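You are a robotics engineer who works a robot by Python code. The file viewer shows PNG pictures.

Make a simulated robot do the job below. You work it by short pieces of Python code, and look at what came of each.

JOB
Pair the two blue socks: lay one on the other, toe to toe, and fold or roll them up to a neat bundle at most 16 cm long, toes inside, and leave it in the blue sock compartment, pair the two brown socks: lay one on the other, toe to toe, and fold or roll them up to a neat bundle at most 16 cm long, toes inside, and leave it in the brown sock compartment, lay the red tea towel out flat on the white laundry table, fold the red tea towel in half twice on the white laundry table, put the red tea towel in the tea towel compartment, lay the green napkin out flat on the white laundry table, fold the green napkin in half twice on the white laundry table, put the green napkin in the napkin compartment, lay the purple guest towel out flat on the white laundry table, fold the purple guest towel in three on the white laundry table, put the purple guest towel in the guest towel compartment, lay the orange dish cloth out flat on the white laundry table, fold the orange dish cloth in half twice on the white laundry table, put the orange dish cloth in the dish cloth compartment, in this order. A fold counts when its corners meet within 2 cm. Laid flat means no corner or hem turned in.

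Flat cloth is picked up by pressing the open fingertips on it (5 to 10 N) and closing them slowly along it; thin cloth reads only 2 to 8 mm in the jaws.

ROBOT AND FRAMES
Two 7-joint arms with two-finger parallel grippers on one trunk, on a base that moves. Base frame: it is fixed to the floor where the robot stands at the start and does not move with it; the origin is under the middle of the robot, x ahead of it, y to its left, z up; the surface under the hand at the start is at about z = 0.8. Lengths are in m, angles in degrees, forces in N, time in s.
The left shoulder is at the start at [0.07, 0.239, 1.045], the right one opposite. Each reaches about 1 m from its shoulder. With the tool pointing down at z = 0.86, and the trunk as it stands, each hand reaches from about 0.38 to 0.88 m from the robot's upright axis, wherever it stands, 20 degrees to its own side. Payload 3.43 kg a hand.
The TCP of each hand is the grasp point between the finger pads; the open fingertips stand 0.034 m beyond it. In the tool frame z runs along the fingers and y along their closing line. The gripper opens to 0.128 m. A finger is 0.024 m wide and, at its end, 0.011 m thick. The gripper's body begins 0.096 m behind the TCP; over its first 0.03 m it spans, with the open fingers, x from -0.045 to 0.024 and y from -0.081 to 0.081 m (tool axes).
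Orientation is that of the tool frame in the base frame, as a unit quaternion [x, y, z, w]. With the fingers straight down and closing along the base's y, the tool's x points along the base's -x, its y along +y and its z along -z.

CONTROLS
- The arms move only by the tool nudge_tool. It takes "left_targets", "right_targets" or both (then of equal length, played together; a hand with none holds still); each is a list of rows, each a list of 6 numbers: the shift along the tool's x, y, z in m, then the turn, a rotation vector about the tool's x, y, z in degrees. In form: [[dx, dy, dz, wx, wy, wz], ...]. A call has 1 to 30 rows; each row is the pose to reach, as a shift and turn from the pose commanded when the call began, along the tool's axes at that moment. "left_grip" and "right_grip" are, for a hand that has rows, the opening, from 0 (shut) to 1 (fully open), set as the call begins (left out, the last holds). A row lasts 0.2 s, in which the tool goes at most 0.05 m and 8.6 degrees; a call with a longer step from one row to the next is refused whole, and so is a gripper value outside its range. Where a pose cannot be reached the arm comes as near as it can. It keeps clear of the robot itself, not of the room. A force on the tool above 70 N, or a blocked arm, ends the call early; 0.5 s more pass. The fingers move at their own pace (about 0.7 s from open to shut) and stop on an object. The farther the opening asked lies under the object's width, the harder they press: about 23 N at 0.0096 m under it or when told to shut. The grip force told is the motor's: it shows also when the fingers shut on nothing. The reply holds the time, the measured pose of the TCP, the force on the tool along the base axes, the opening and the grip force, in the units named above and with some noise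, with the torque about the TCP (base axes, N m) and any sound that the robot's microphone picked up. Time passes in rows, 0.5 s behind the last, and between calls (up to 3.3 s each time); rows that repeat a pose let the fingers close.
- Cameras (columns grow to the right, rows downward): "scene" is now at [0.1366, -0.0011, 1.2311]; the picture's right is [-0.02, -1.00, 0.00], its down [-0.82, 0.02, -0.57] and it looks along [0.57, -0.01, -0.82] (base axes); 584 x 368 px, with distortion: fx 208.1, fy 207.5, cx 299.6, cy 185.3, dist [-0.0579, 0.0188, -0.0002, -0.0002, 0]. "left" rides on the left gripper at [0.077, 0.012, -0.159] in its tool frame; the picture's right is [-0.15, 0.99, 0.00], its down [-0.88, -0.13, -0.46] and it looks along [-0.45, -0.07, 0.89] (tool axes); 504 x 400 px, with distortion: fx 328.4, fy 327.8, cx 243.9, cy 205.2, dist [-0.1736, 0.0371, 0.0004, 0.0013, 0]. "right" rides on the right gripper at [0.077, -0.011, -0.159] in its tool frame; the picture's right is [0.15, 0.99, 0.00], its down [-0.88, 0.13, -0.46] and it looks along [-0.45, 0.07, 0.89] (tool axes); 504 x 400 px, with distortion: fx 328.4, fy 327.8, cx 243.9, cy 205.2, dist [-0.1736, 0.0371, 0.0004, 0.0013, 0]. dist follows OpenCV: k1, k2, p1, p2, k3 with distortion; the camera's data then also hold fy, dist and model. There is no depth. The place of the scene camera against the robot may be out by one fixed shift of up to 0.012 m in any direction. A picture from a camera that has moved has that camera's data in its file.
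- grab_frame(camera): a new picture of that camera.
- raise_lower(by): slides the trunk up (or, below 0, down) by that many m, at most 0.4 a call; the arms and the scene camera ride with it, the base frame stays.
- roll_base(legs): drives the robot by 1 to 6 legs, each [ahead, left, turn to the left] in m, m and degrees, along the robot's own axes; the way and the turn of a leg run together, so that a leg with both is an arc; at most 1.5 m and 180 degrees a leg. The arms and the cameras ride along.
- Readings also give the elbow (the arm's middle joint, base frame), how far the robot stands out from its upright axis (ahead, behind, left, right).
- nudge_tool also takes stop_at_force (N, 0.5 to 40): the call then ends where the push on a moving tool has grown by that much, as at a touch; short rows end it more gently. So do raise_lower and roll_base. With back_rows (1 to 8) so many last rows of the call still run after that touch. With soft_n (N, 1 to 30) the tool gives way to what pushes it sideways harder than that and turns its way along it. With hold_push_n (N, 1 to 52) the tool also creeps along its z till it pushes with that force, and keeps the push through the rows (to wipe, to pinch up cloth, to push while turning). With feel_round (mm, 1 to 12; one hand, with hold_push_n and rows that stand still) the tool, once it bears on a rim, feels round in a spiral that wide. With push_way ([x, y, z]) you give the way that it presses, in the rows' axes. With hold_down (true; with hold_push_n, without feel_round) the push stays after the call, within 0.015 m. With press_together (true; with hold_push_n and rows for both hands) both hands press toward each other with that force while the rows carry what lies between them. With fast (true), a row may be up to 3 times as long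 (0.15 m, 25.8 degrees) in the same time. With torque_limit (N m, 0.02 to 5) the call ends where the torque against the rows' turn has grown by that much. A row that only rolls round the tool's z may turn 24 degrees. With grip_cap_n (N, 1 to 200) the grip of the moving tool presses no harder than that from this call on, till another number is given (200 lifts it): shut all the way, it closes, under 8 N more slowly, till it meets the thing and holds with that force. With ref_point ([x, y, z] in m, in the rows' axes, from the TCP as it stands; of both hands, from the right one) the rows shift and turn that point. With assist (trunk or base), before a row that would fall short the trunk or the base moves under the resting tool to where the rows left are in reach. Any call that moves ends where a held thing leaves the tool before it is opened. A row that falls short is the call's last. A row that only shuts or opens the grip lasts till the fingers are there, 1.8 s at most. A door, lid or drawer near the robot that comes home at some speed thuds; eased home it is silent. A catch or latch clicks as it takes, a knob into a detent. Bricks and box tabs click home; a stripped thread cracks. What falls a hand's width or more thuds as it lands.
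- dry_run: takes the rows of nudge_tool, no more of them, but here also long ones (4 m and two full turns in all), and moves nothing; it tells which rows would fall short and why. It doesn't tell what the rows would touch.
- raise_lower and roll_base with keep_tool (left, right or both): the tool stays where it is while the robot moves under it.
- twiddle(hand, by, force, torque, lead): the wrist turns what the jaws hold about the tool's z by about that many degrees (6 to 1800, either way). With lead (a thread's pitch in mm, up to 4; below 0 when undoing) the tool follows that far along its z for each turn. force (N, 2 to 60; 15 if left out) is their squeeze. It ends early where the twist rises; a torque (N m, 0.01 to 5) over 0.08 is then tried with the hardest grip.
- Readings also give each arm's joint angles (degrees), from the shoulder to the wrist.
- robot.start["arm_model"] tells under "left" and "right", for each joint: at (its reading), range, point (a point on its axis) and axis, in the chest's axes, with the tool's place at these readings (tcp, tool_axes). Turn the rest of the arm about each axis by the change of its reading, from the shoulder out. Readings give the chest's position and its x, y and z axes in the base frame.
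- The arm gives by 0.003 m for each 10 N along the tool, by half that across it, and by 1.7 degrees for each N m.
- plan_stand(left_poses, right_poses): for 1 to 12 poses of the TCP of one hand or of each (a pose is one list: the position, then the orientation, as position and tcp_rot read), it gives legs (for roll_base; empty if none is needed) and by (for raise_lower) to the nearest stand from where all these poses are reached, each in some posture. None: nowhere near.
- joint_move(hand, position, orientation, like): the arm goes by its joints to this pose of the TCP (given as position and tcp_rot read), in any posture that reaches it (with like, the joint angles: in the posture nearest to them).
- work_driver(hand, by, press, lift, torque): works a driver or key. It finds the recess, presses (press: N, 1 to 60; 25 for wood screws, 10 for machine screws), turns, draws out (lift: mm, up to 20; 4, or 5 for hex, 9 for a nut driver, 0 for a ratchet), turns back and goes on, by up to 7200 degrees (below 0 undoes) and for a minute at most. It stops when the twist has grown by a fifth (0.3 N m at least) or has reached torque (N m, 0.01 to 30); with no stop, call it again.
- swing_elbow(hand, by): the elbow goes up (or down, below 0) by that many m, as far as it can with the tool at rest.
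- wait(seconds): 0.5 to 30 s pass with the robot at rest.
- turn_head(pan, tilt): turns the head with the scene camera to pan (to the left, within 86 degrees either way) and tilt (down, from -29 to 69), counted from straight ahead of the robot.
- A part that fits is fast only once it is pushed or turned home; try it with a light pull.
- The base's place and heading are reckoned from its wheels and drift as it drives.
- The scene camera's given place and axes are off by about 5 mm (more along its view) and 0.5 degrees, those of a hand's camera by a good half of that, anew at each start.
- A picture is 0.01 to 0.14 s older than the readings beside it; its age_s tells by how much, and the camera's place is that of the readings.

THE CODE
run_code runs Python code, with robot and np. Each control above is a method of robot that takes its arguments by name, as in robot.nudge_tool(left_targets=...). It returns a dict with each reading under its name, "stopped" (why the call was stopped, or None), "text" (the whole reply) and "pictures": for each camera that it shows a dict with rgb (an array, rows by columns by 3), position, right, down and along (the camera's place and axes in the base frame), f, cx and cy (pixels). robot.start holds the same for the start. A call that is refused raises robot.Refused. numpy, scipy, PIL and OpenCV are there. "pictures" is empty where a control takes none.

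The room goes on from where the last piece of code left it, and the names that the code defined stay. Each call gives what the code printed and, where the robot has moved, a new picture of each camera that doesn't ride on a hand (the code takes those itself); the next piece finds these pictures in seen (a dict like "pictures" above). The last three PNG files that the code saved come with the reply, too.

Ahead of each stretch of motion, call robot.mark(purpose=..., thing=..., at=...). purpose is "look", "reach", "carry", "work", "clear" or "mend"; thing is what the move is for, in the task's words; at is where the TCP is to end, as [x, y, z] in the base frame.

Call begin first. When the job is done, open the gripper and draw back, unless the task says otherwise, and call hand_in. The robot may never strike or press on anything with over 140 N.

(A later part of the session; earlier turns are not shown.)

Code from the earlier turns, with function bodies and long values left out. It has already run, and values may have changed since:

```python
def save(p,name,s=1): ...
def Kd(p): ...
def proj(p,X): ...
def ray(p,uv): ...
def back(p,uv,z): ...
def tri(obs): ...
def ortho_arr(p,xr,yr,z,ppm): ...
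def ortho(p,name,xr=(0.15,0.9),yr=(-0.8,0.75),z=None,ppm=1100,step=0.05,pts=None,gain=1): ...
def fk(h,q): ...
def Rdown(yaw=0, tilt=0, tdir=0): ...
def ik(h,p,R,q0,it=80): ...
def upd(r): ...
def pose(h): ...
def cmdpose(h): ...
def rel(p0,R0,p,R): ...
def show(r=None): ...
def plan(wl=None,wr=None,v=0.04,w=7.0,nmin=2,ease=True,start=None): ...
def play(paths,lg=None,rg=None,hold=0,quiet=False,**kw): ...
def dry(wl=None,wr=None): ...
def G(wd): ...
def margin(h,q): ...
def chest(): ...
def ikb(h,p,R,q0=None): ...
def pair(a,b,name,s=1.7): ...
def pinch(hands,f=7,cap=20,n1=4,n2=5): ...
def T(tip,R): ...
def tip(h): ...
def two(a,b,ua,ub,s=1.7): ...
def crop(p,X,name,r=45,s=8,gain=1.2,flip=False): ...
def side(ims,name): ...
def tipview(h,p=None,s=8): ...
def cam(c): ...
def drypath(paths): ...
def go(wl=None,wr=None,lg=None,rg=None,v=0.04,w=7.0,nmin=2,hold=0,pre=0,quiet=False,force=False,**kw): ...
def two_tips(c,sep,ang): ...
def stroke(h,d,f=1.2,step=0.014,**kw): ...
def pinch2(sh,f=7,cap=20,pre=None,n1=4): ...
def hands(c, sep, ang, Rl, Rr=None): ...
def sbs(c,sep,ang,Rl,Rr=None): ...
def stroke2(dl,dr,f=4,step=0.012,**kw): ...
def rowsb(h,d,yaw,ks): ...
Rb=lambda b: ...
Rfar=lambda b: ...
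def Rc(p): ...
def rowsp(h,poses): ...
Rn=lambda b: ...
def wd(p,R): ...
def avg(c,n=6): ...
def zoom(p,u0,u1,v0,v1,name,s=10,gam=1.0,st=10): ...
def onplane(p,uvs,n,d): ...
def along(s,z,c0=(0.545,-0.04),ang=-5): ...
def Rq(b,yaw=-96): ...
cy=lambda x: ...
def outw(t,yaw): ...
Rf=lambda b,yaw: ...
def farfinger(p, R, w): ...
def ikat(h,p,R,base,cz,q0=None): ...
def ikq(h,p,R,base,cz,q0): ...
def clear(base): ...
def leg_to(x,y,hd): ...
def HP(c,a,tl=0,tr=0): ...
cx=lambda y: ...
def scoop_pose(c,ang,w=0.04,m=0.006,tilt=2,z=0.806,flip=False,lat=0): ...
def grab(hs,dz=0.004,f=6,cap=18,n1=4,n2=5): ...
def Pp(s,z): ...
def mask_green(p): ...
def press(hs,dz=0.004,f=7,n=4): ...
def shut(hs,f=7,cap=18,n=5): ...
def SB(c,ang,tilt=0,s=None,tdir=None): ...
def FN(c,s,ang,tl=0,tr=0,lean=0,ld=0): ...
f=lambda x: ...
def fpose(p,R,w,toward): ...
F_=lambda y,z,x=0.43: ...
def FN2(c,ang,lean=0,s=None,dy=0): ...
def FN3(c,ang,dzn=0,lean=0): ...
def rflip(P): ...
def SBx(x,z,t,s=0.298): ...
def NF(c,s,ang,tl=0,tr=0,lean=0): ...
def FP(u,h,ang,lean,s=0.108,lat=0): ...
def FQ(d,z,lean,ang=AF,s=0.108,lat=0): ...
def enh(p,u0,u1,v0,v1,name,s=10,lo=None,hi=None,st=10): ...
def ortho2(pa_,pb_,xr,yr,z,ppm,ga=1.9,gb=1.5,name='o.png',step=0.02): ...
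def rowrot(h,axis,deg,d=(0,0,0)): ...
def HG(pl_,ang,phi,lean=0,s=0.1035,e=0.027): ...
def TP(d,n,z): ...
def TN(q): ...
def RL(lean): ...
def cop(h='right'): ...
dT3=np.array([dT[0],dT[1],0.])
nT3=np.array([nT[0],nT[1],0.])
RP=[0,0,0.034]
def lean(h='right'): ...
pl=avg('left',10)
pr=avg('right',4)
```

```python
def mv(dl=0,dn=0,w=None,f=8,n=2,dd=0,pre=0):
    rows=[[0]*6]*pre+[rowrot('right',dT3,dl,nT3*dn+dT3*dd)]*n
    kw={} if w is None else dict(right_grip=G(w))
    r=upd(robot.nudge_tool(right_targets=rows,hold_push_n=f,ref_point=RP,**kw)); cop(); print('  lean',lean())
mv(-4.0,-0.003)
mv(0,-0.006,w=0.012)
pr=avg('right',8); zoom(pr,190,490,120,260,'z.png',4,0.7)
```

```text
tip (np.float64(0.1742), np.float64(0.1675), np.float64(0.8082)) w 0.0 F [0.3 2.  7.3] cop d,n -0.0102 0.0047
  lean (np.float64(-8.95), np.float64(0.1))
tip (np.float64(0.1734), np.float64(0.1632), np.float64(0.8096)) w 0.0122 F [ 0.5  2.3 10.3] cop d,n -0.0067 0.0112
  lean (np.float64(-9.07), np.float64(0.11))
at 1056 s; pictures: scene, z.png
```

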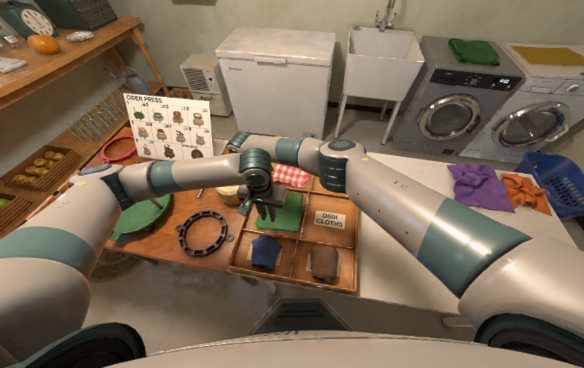

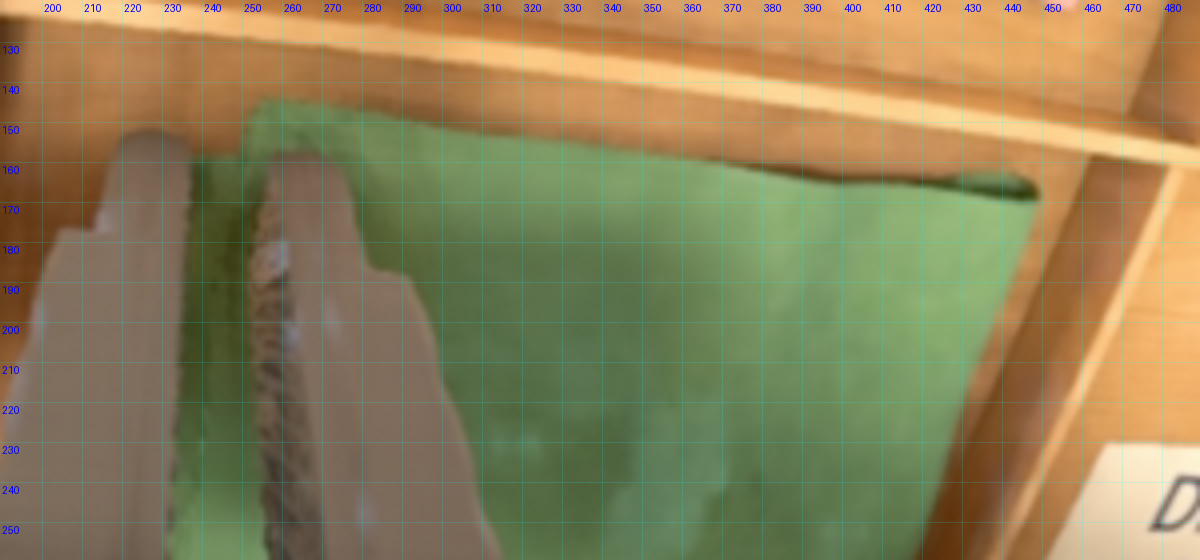

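```python
rows=[rowrot('right',dT3,9.0*k) for k in (0.5,1,1)]
r=upd(robot.nudge_tool(right_targets=rows,hold_push_n=8,ref_point=RP)); cop(); print(lean())
mv(0,0.001,w=0.021)
pr=avg('right',8); zoom(pr,190,490,120,260,'z.png',4,0.7)
```

```text
tip (np.float64(0.1743), np.float64(0.1618), np.float64(0.8086)) w 0.0121 F [1.  0.3 7. ] cop d,n -0.0161 -0.0161
(np.float64(-0.45), np.float64(0.25))
tip (np.float64(0.1735), np.float64(0.1616), np.float64(0.809)) w 0.0212 F [-0.7 -0.7  9.6] cop d,n -0.0092 -0.0184
  lean (np.float64(-0.8), np.float64(0.04))
at 1058 s; pictures: scene, z.png
```

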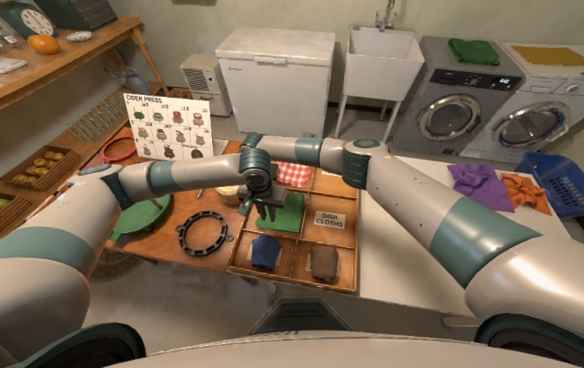

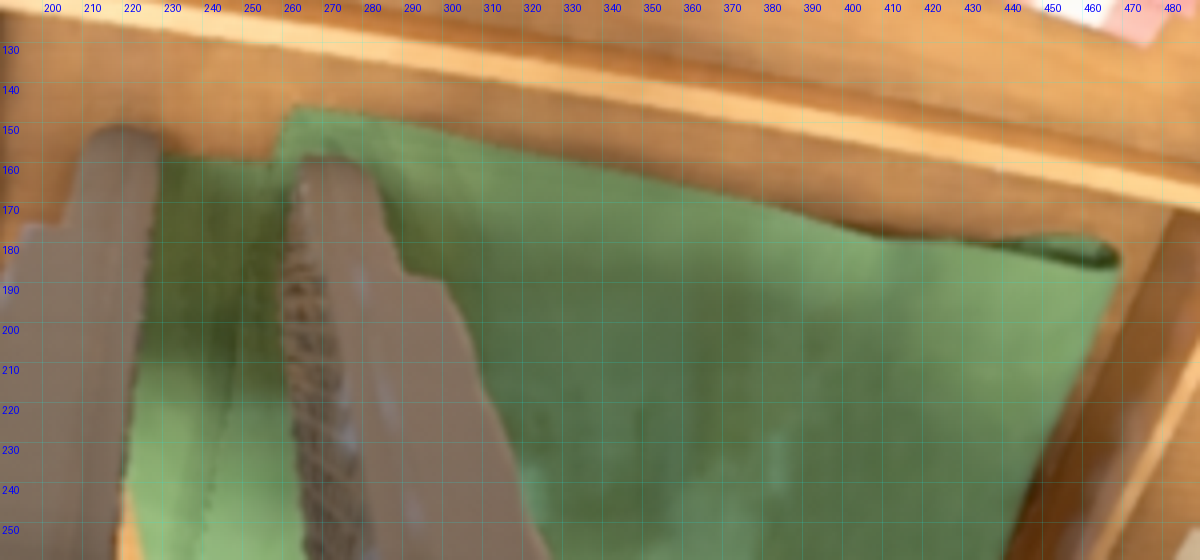

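```python
pl=avg('left',8); zoom(pl,280,370,160,290,'z2.png',7,0.55)
mv(-2.8,0.0,n=3,f=9)
mv(-1.3,0.0045,w=0.012,f=9)
pr=avg('right',8); zoom(pr,190,490,120,260,'z.png',4,0.7)
```

```text
tip (np.float64(0.1734), np.float64(0.1603), np.float64(0.8092)) w 0.0212 F [ 0.  -0.1  8.2] cop d,n -0.0044 -0.0049
  lean (np.float64(-3.23), np.float64(-0.41))
tip (np.float64(0.1736), np.float64(0.1641), np.float64(0.8083)) w 0.0108 F [-0.5 -2.6 10.5] cop d,n -0.0062 0.0021
  lean (np.float64(-4.49), np.float64(-0.34))
at 1059 s; pictures: scene, z2.png, z.png
```

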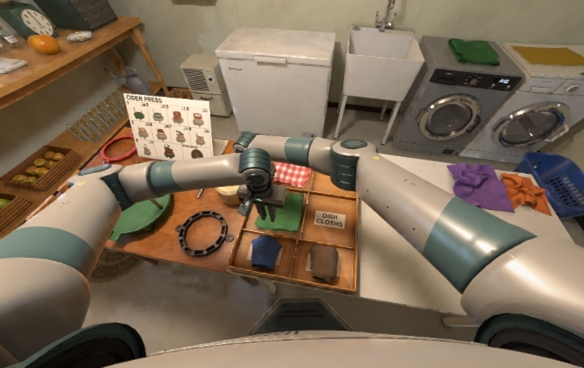

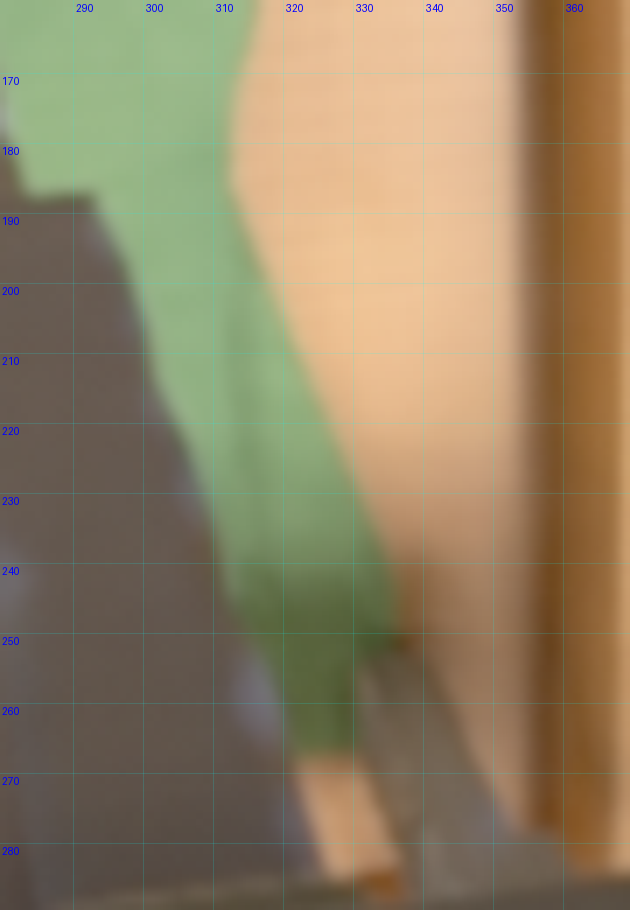

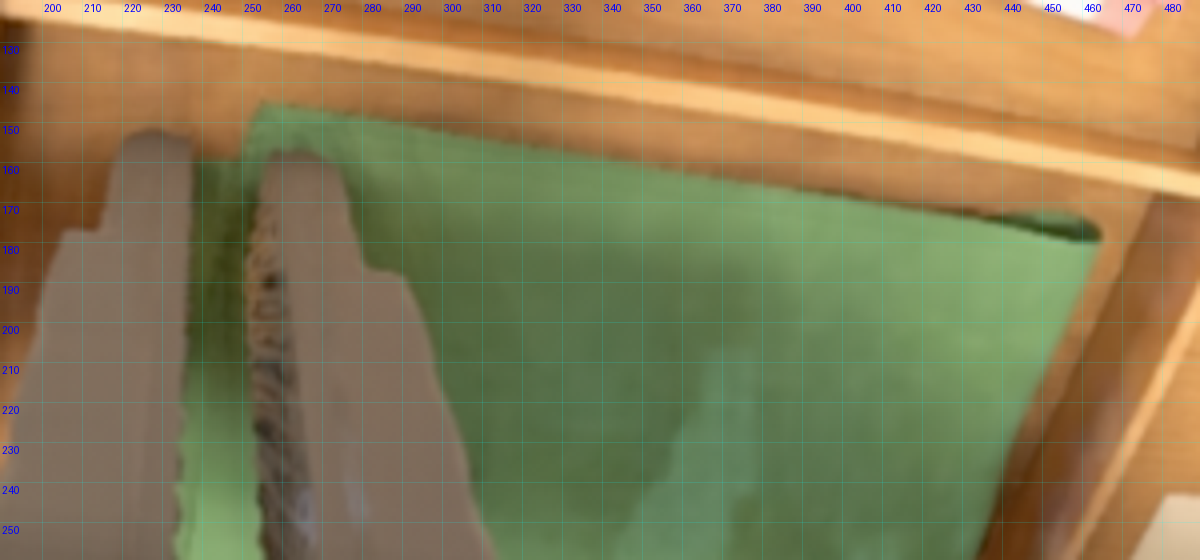

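```python
mv(-3.0,0.0035,w=0.002,f=10,n=3)
pr=avg('right',8); zoom(pr,190,490,120,260,'z.png',4,0.7)
pl=avg('left',8); zoom(pl,280,370,160,290,'z2.png',7,0.55); save(pl,'a_l.png',2)
```

```text
tip (np.float64(0.1749), np.float64(0.1691), np.float64(0.8086)) w 0.0002 F [-1.1 -2.2 11.1] cop d,n -0.0079 0.0041
  lean (np.float64(-7.7), np.float64(-0.07))
at 1060 s; pictures: scene, z.png, z2.png, a_l.png
```

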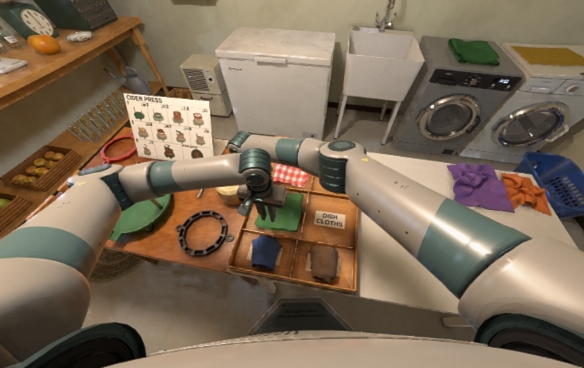

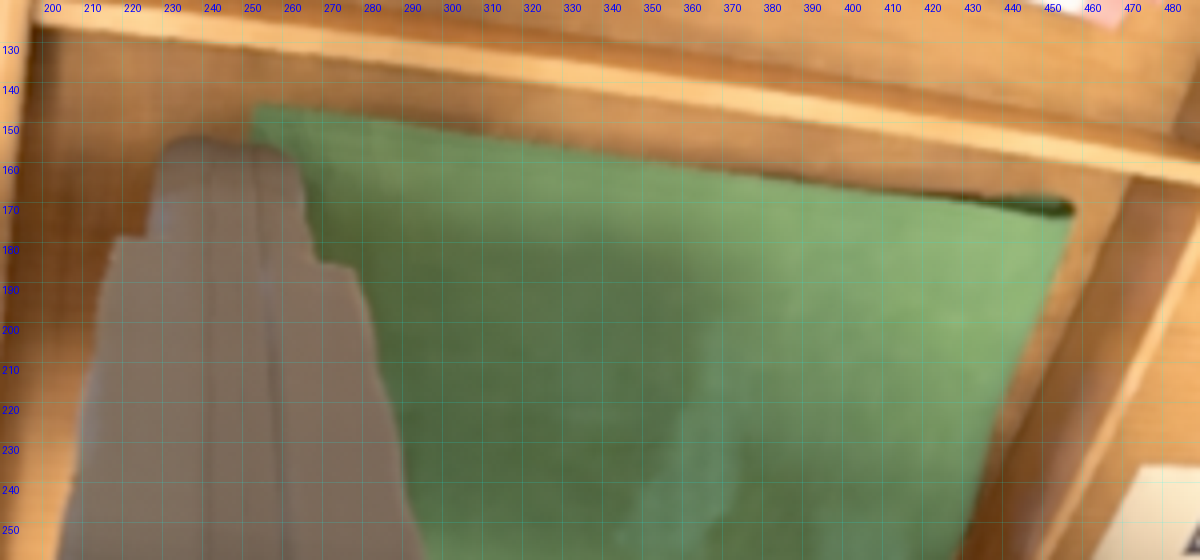

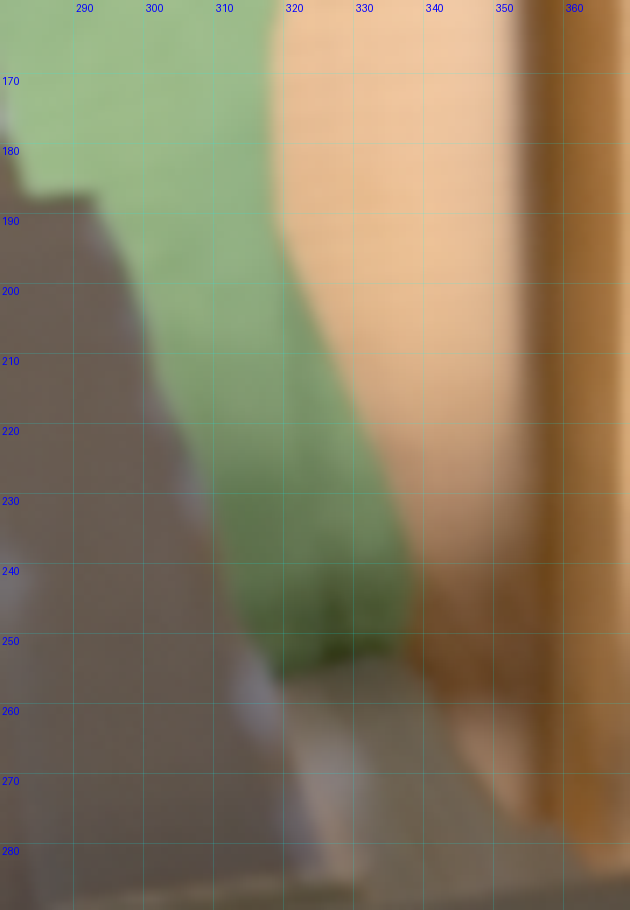

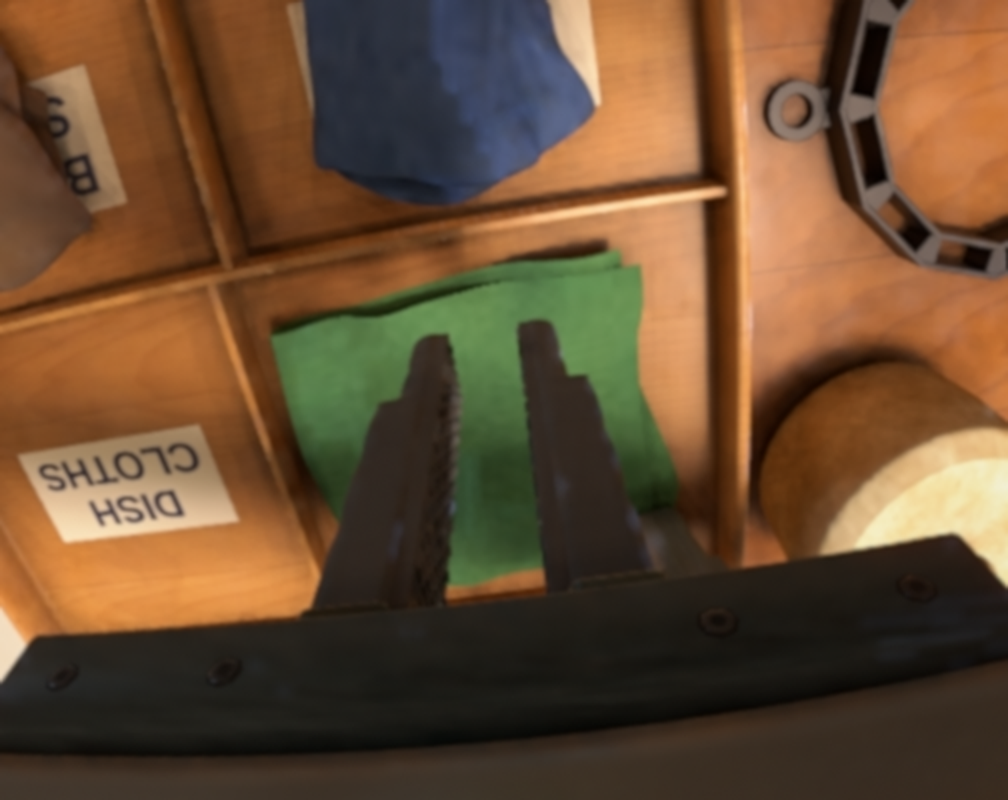

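```python
for uv in [(253,145),(458,172),(246,157),(228,158)]:
    print(uv,TN(back(pr,[uv],0.808)[0]),TN(back(pr,[uv],0.813)[0]))
ortho(pr,'o.png',(0.42,0.62),(0.43,0.68),0.808,4000,0.02,gain=1.4)
```

```text
(253, 145) (np.float64(0.192), np.float64(0.1645), np.float64(0.808)) (np.float64(0.1936), np.float64(0.1656), np.float64(0.813))
(458, 172) (np.float64(0.1906), np.float64(0.0029), np.float64(0.808)) (np.float64(0.1921), np.float64(0.0082), np.float64(0.813))
(246, 157) (np.float64(0.1837), np.float64(0.1677), np.float64(0.808)) (np.float64(0.1855), np.float64(0.1687), np.float64(0.813))
(228, 158) (np.float64(0.182), np.float64(0.1789), np.float64(0.808)) (np.float64(0.1838), np.float64(0.1796), np.float64(0.813))
at 1060 s; pictures: o.png
```

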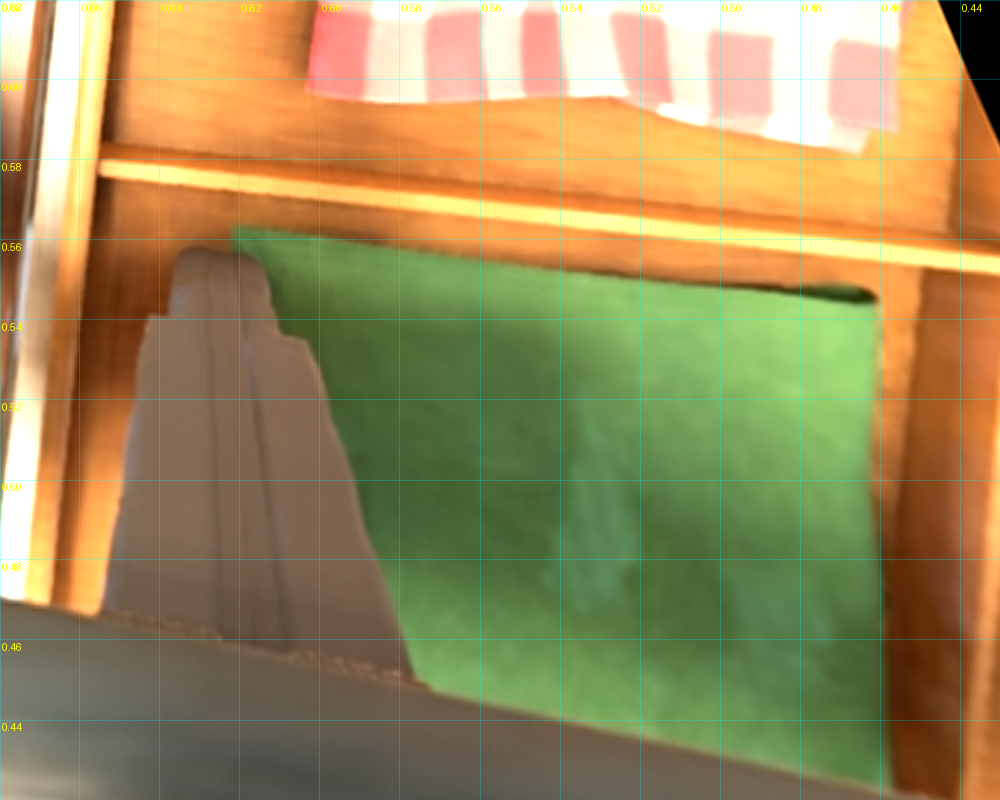

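```python
robot.mark(purpose='clear',thing='green napkin',at=list(TP(0.165,0.135,0.876)))
p=np.array(TN(tip('right')))
go(wr=[T(TP(p[0],p[1],0.822),RL(-5)),T(TP(0.165,0.135,0.842),RL(0))],v=0.025,quiet=True)
pr=avg('right',8); zoom(pr,170,450,100,240,'z.png',4,0.7); enh(pr,185,255,105,165,'e.png',14)
pl=avg('left',8); save(pl,'a_l.png',2)
```

```text
at 1061 s; pictures: scene, z.png, e.png, a_l.png
```

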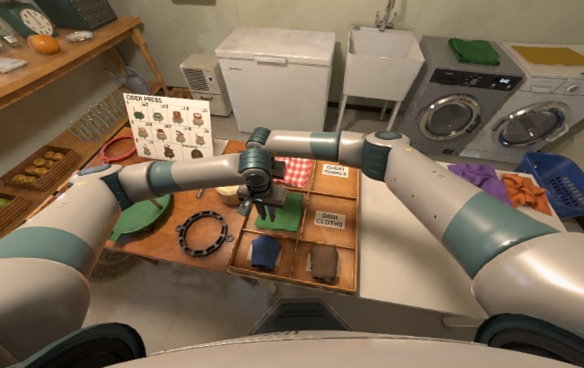

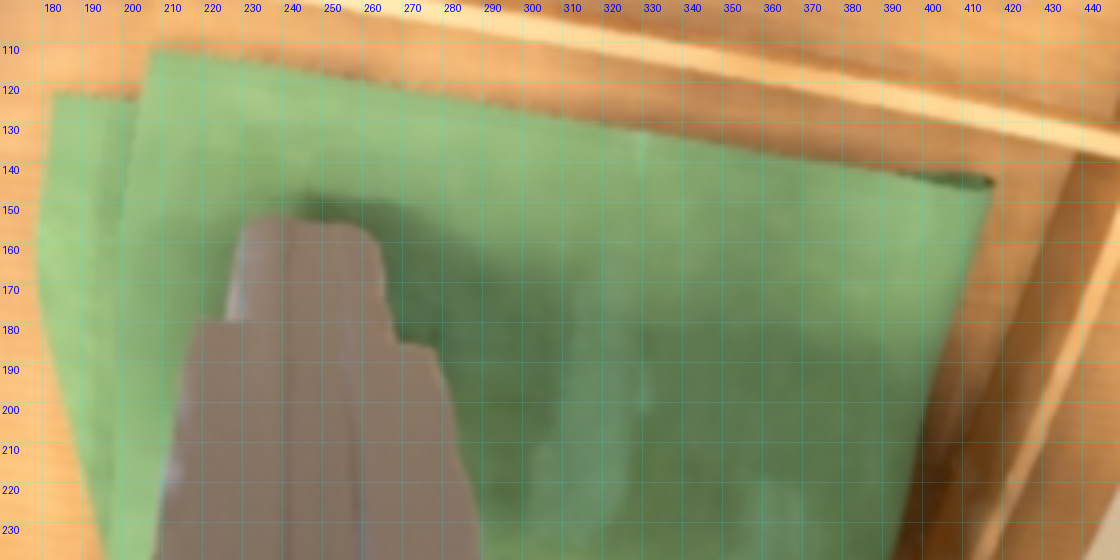

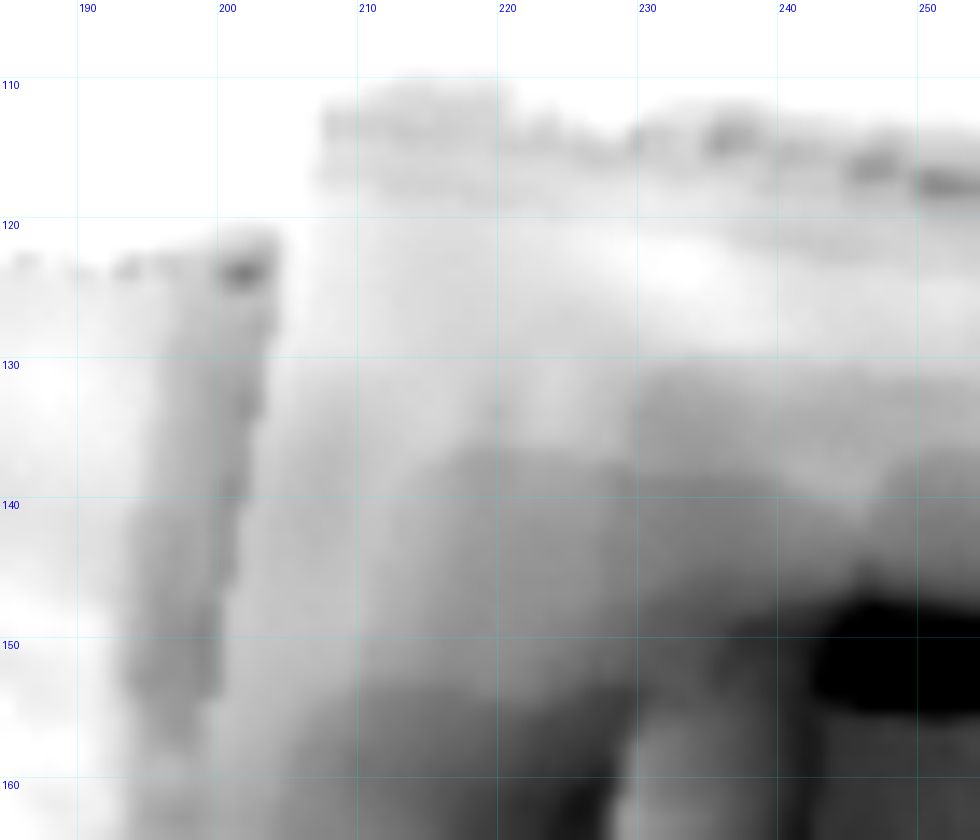

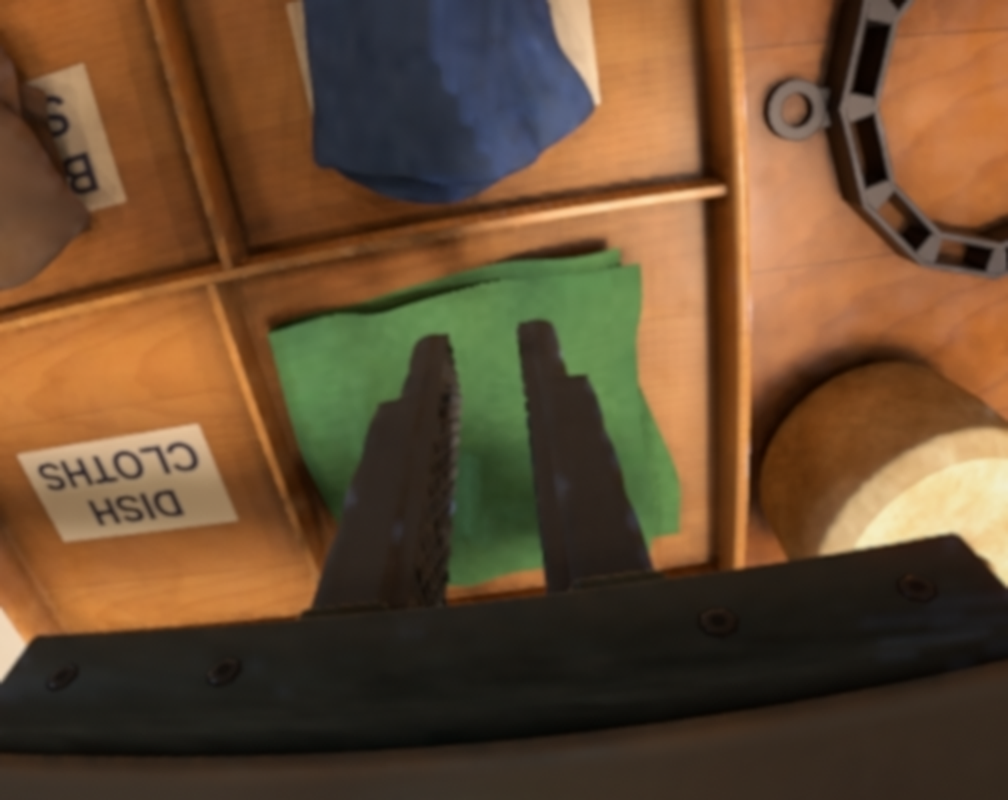

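```python
for uv in [(182.5,122.5),(207,112),(204,124),(199.5,155),(178.5,160)]:
    print(uv,TN(back(pr,[uv],0.808)[0]))
robot.mark(purpose='mend',thing='green napkin',at=list(TP(0.172,0.168,0.842)))
go(wr=[T(TP(0.172,0.163,0.824),RL(-3.5)),T(TP(0.172,0.1675,0.8125),RL(-4.0))],rg=G(0.018),v=0.02,quiet=True)
r=press(['right'],0.004,9,4); cop(); print(lean())
pr=avg('right',8); zoom(pr,190,330,130,230,'z.png',8,0.7)
```

```text
(182.5, 122.5) (np.float64(0.1807), np.float64(0.1807), np.float64(0.808))
(207, 112) (np.float64(0.1904), np.float64(0.1644), np.float64(0.808))
(204, 124) (np.float64(0.1817), np.float64(0.1656), np.float64(0.808))
(199.5, 155) (np.float64(0.1584), np.float64(0.1665), np.float64(0.808))
(178.5, 160) (np.float64(0.1524), np.float64(0.1815), np.float64(0.808))
right [0.5449 0.6284 0.8424] F [ 1.  -0.5 11.7] mean [ 0.71 -0.9  11.55] tq [ 0.02  0.01 -0.01] centre of pressure -0.0038 0.0032 zaxis [-0.0093 -0.0636 -0.9979]
tip (np.float64(0.1723), np.float64(0.1669), np.float64(0.8085)) w 0.018 F [ 1.  -0.5 11.7] cop d,n -0.0041 0.0028
(np.float64(-3.68), np.float64(-0.15))
at 1064 s; pictures: scene, z.png
```

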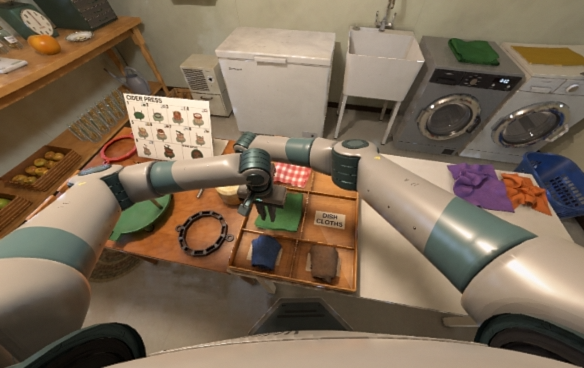

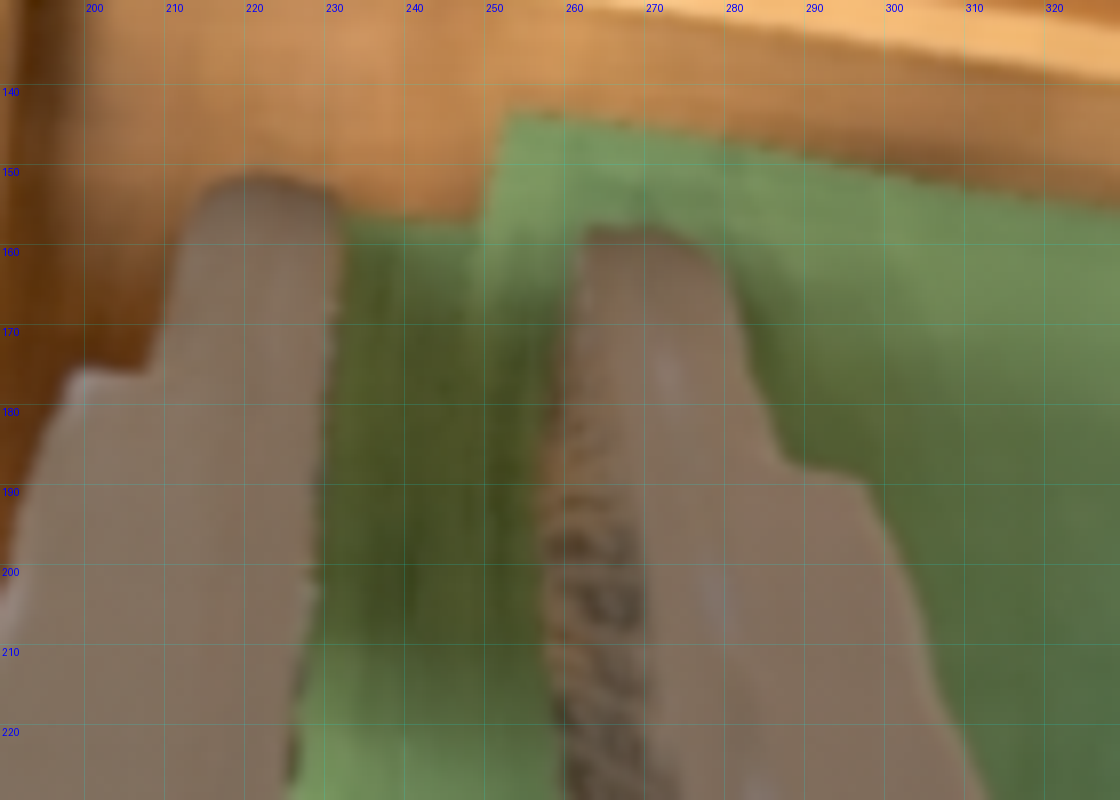

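```python
mv(0.8,-0.005,w=0.028,f=8)
mv(0.6,-0.005,w=0.038,f=8)
pr=avg('right',8); zoom(pr,180,340,125,225,'z.png',7,0.7)
```

```text
tip (np.float64(0.1727), np.float64(0.1635), np.float64(0.8083)) w 0.0278 F [0.4 1.5 6.6] cop d,n -0.0124 -0.003
  lean (np.float64(-2.97), np.float64(0.27))
tip (np.float64(0.1728), np.float64(0.1568), np.float64(0.8072)) w 0.0378 F [-0.2  1.9  6.8] cop d,n -0.009 -0.0031
  lean (np.float64(-2.4), np.float64(0.13))
at 1065 s; pictures: scene, z.png
```

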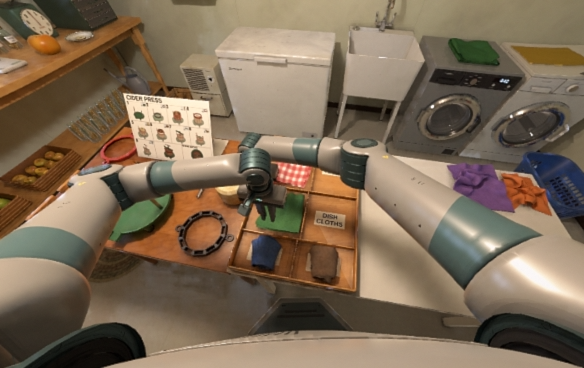

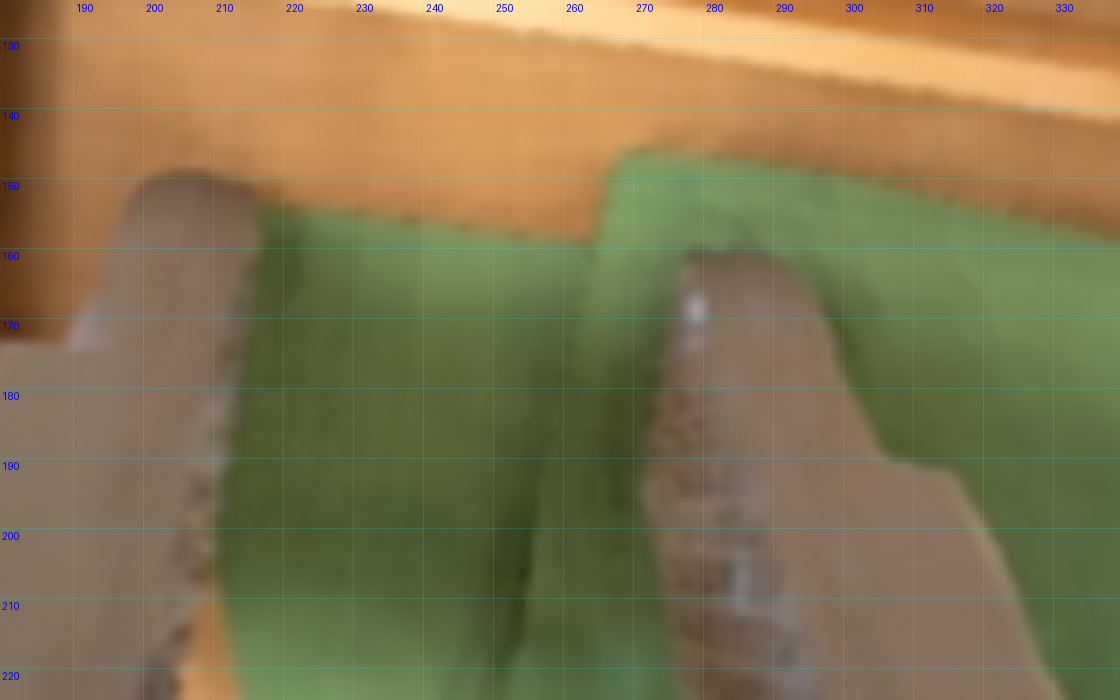

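```python
pr=avg('right',12); zoom(pr,240,470,125,230,'z.png',5,0.7); enh(pr,235,345,130,275,'e.png',7)
```

```text
at 1065 s; pictures: z.png, e.png
```

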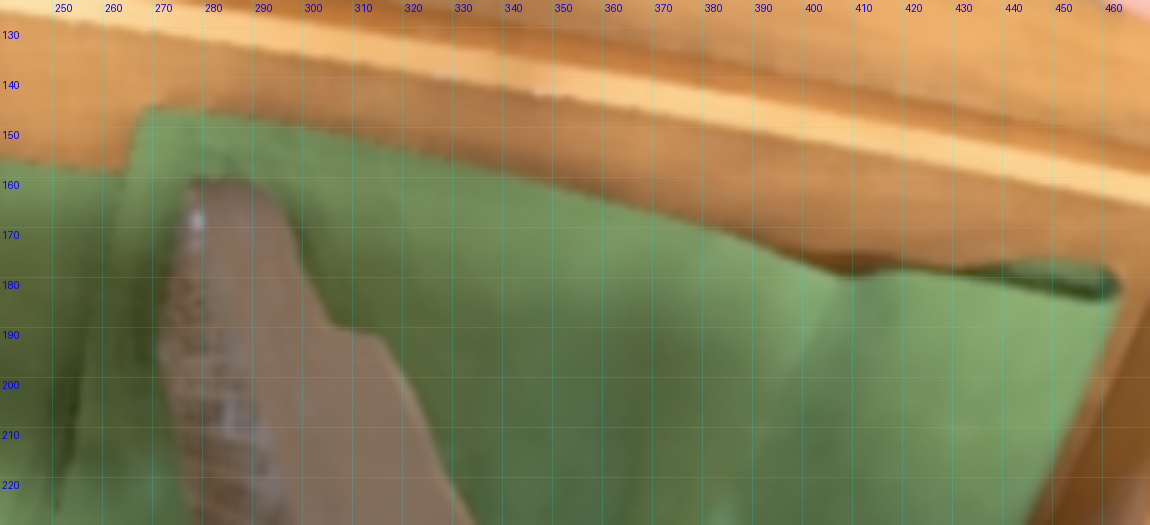

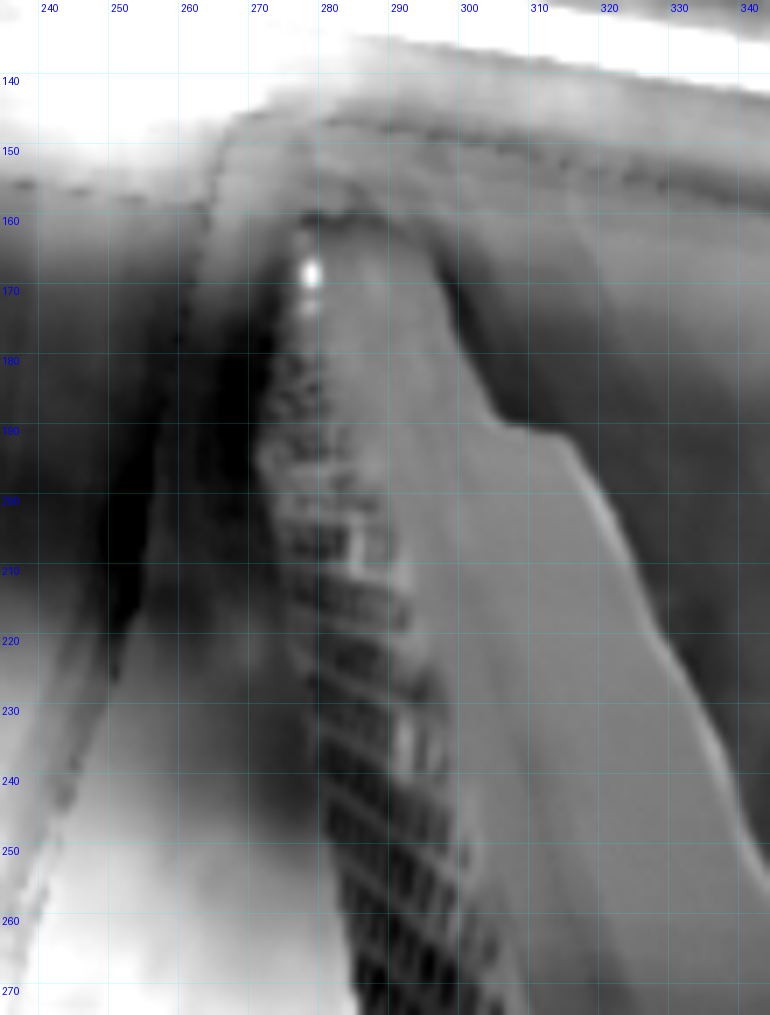

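```python
mv(-0.5,0.0055,w=0.027,f=10)
mv(-0.9,0.005,w=0.017,f=10)
pr=avg('right',6); zoom(pr,190,490,120,260,'z0.png',4,0.7)
mv(-1.3,0.004,w=0.009,f=11,n=3)
pr=avg('right',8); zoom(pr,190,490,120,260,'z.png',4,0.7)
```

```text
tip (np.float64(0.1724), np.float64(0.1628), np.float64(0.807)) w 0.0267 F [-0.7 -1.2 10.2] cop d,n 0.0004 0.009
  lean (np.float64(-3.33), np.float64(0.06))
tip (np.float64(0.1726), np.float64(0.1665), np.float64(0.808)) w 0.0156 F [-0.4 -2.3 10.3] cop d,n -0.0027 0.0015
  lean (np.float64(-3.9), np.float64(0.08))
tip (np.float64(0.1731), np.float64(0.1699), np.float64(0.8079)) w 0.008 F [-1.2 -1.1 11. ] cop d,n -0.0013 0.0042
  lean (np.float64(-4.93), np.float64(0.02))
at 1068 s; pictures: scene, z0.png, z.png
```

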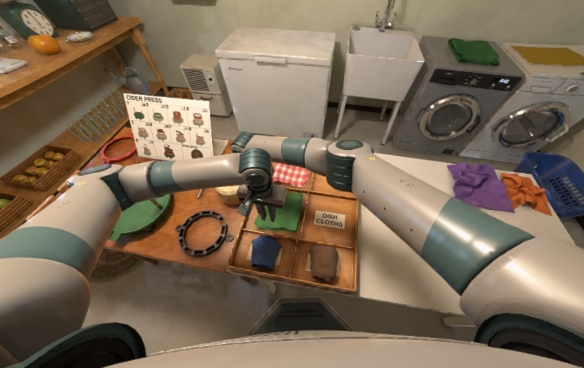

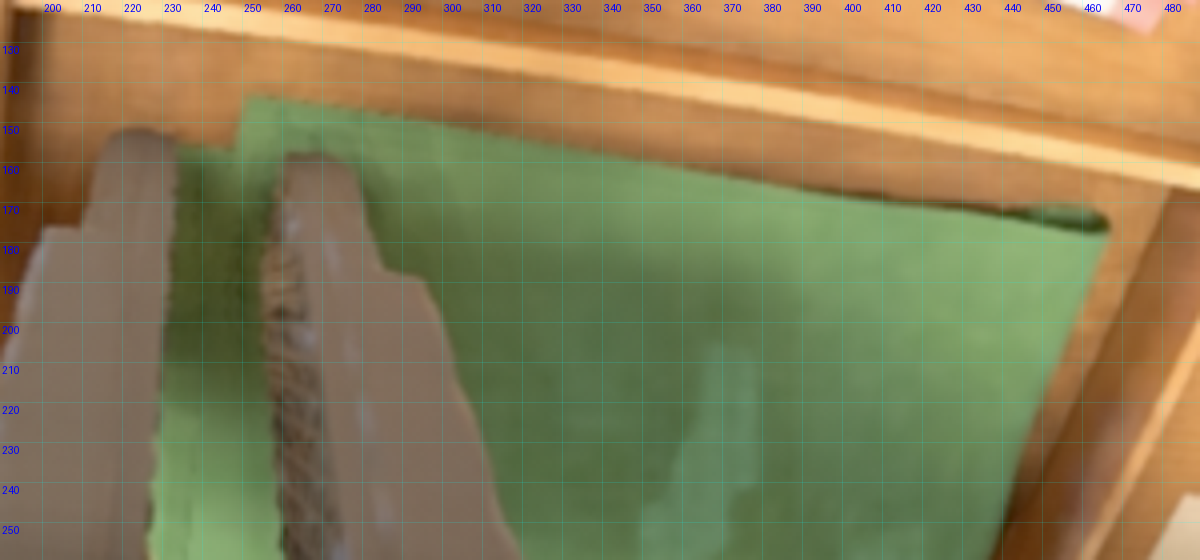

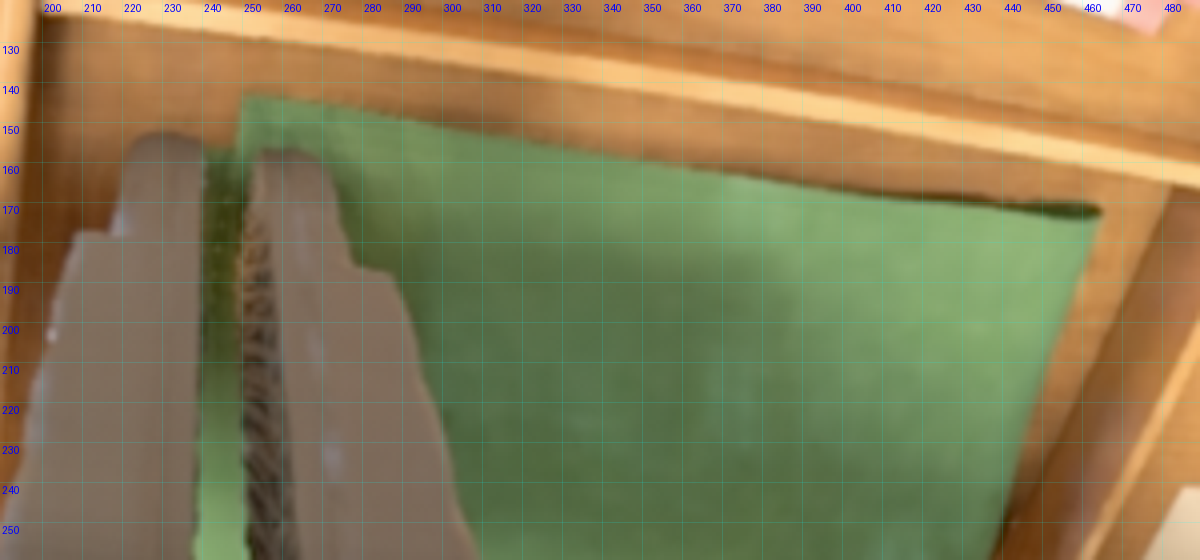

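```python
mv(-1.3,0.0025,w=0.0015,f=12,n=3)
pr=avg('right',6); zoom(pr,190,490,120,260,'z0.png',4,0.7)
pl=avg('left',8); zoom(pl,280,370,160,290,'z2.png',7,0.55)
```

```text
tip (np.float64(0.1719), np.float64(0.1729), np.float64(0.8081)) w 0.0001 F [ 0.  -2.3 12.7] cop d,n -0.0082 0.003
  lean (np.float64(-6.77), np.float64(0.11))
at 1069 s; pictures: scene, z0.png, z2.png
```

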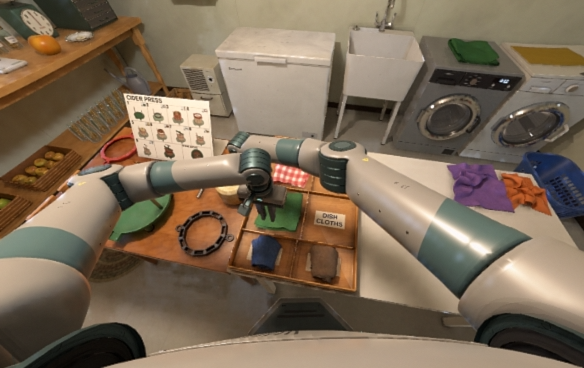

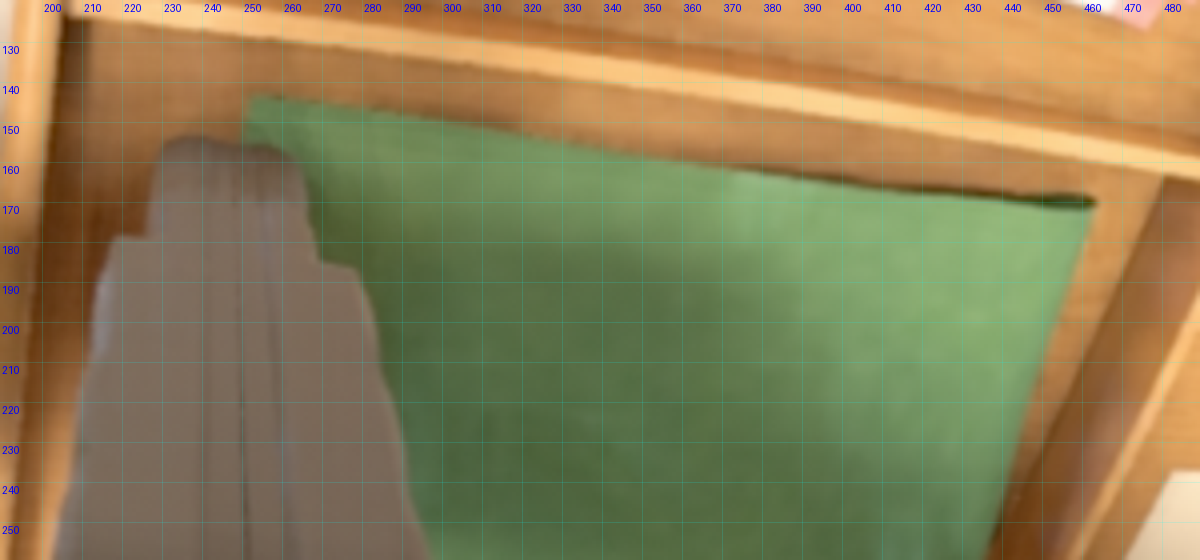

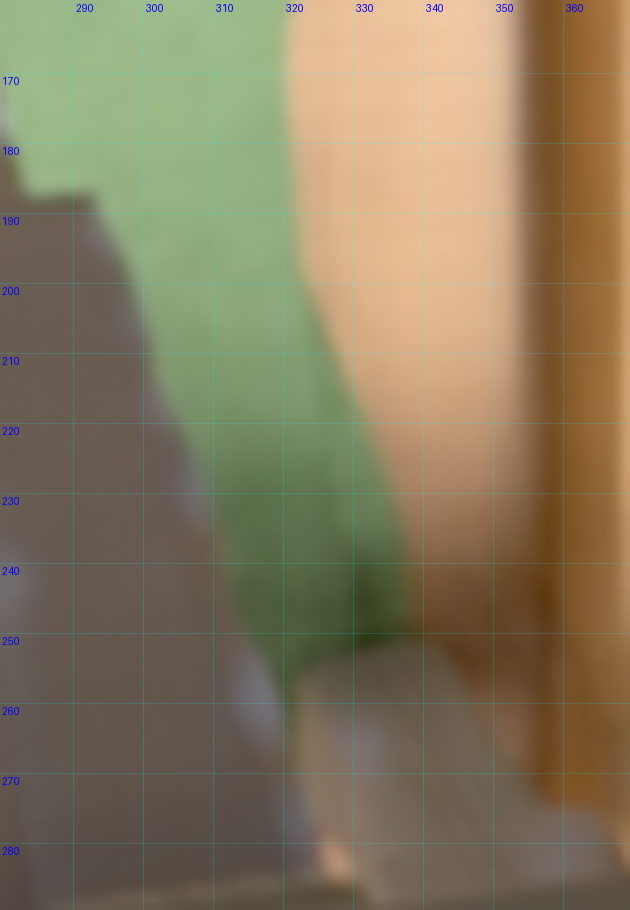

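```python
robot.mark(purpose='clear',thing='green napkin',at=list(TP(0.165,0.135,0.876)))
p=np.array(TN(tip('right')))
go(wr=[T(TP(p[0],p[1],0.822),RL(-5)),T(TP(0.165,0.135,0.842),RL(0))],v=0.025,quiet=True)
pr=avg('right',12); zoom(pr,170,450,100,240,'z.png',4,0.7); zoom(pr,175,245,100,160,'e.png',14,1.0)
pl=avg('left',8); save(pl,'a_l.png',2)
```

```text
at 1070 s; pictures: scene, z.png, e.png, a_l.png
```

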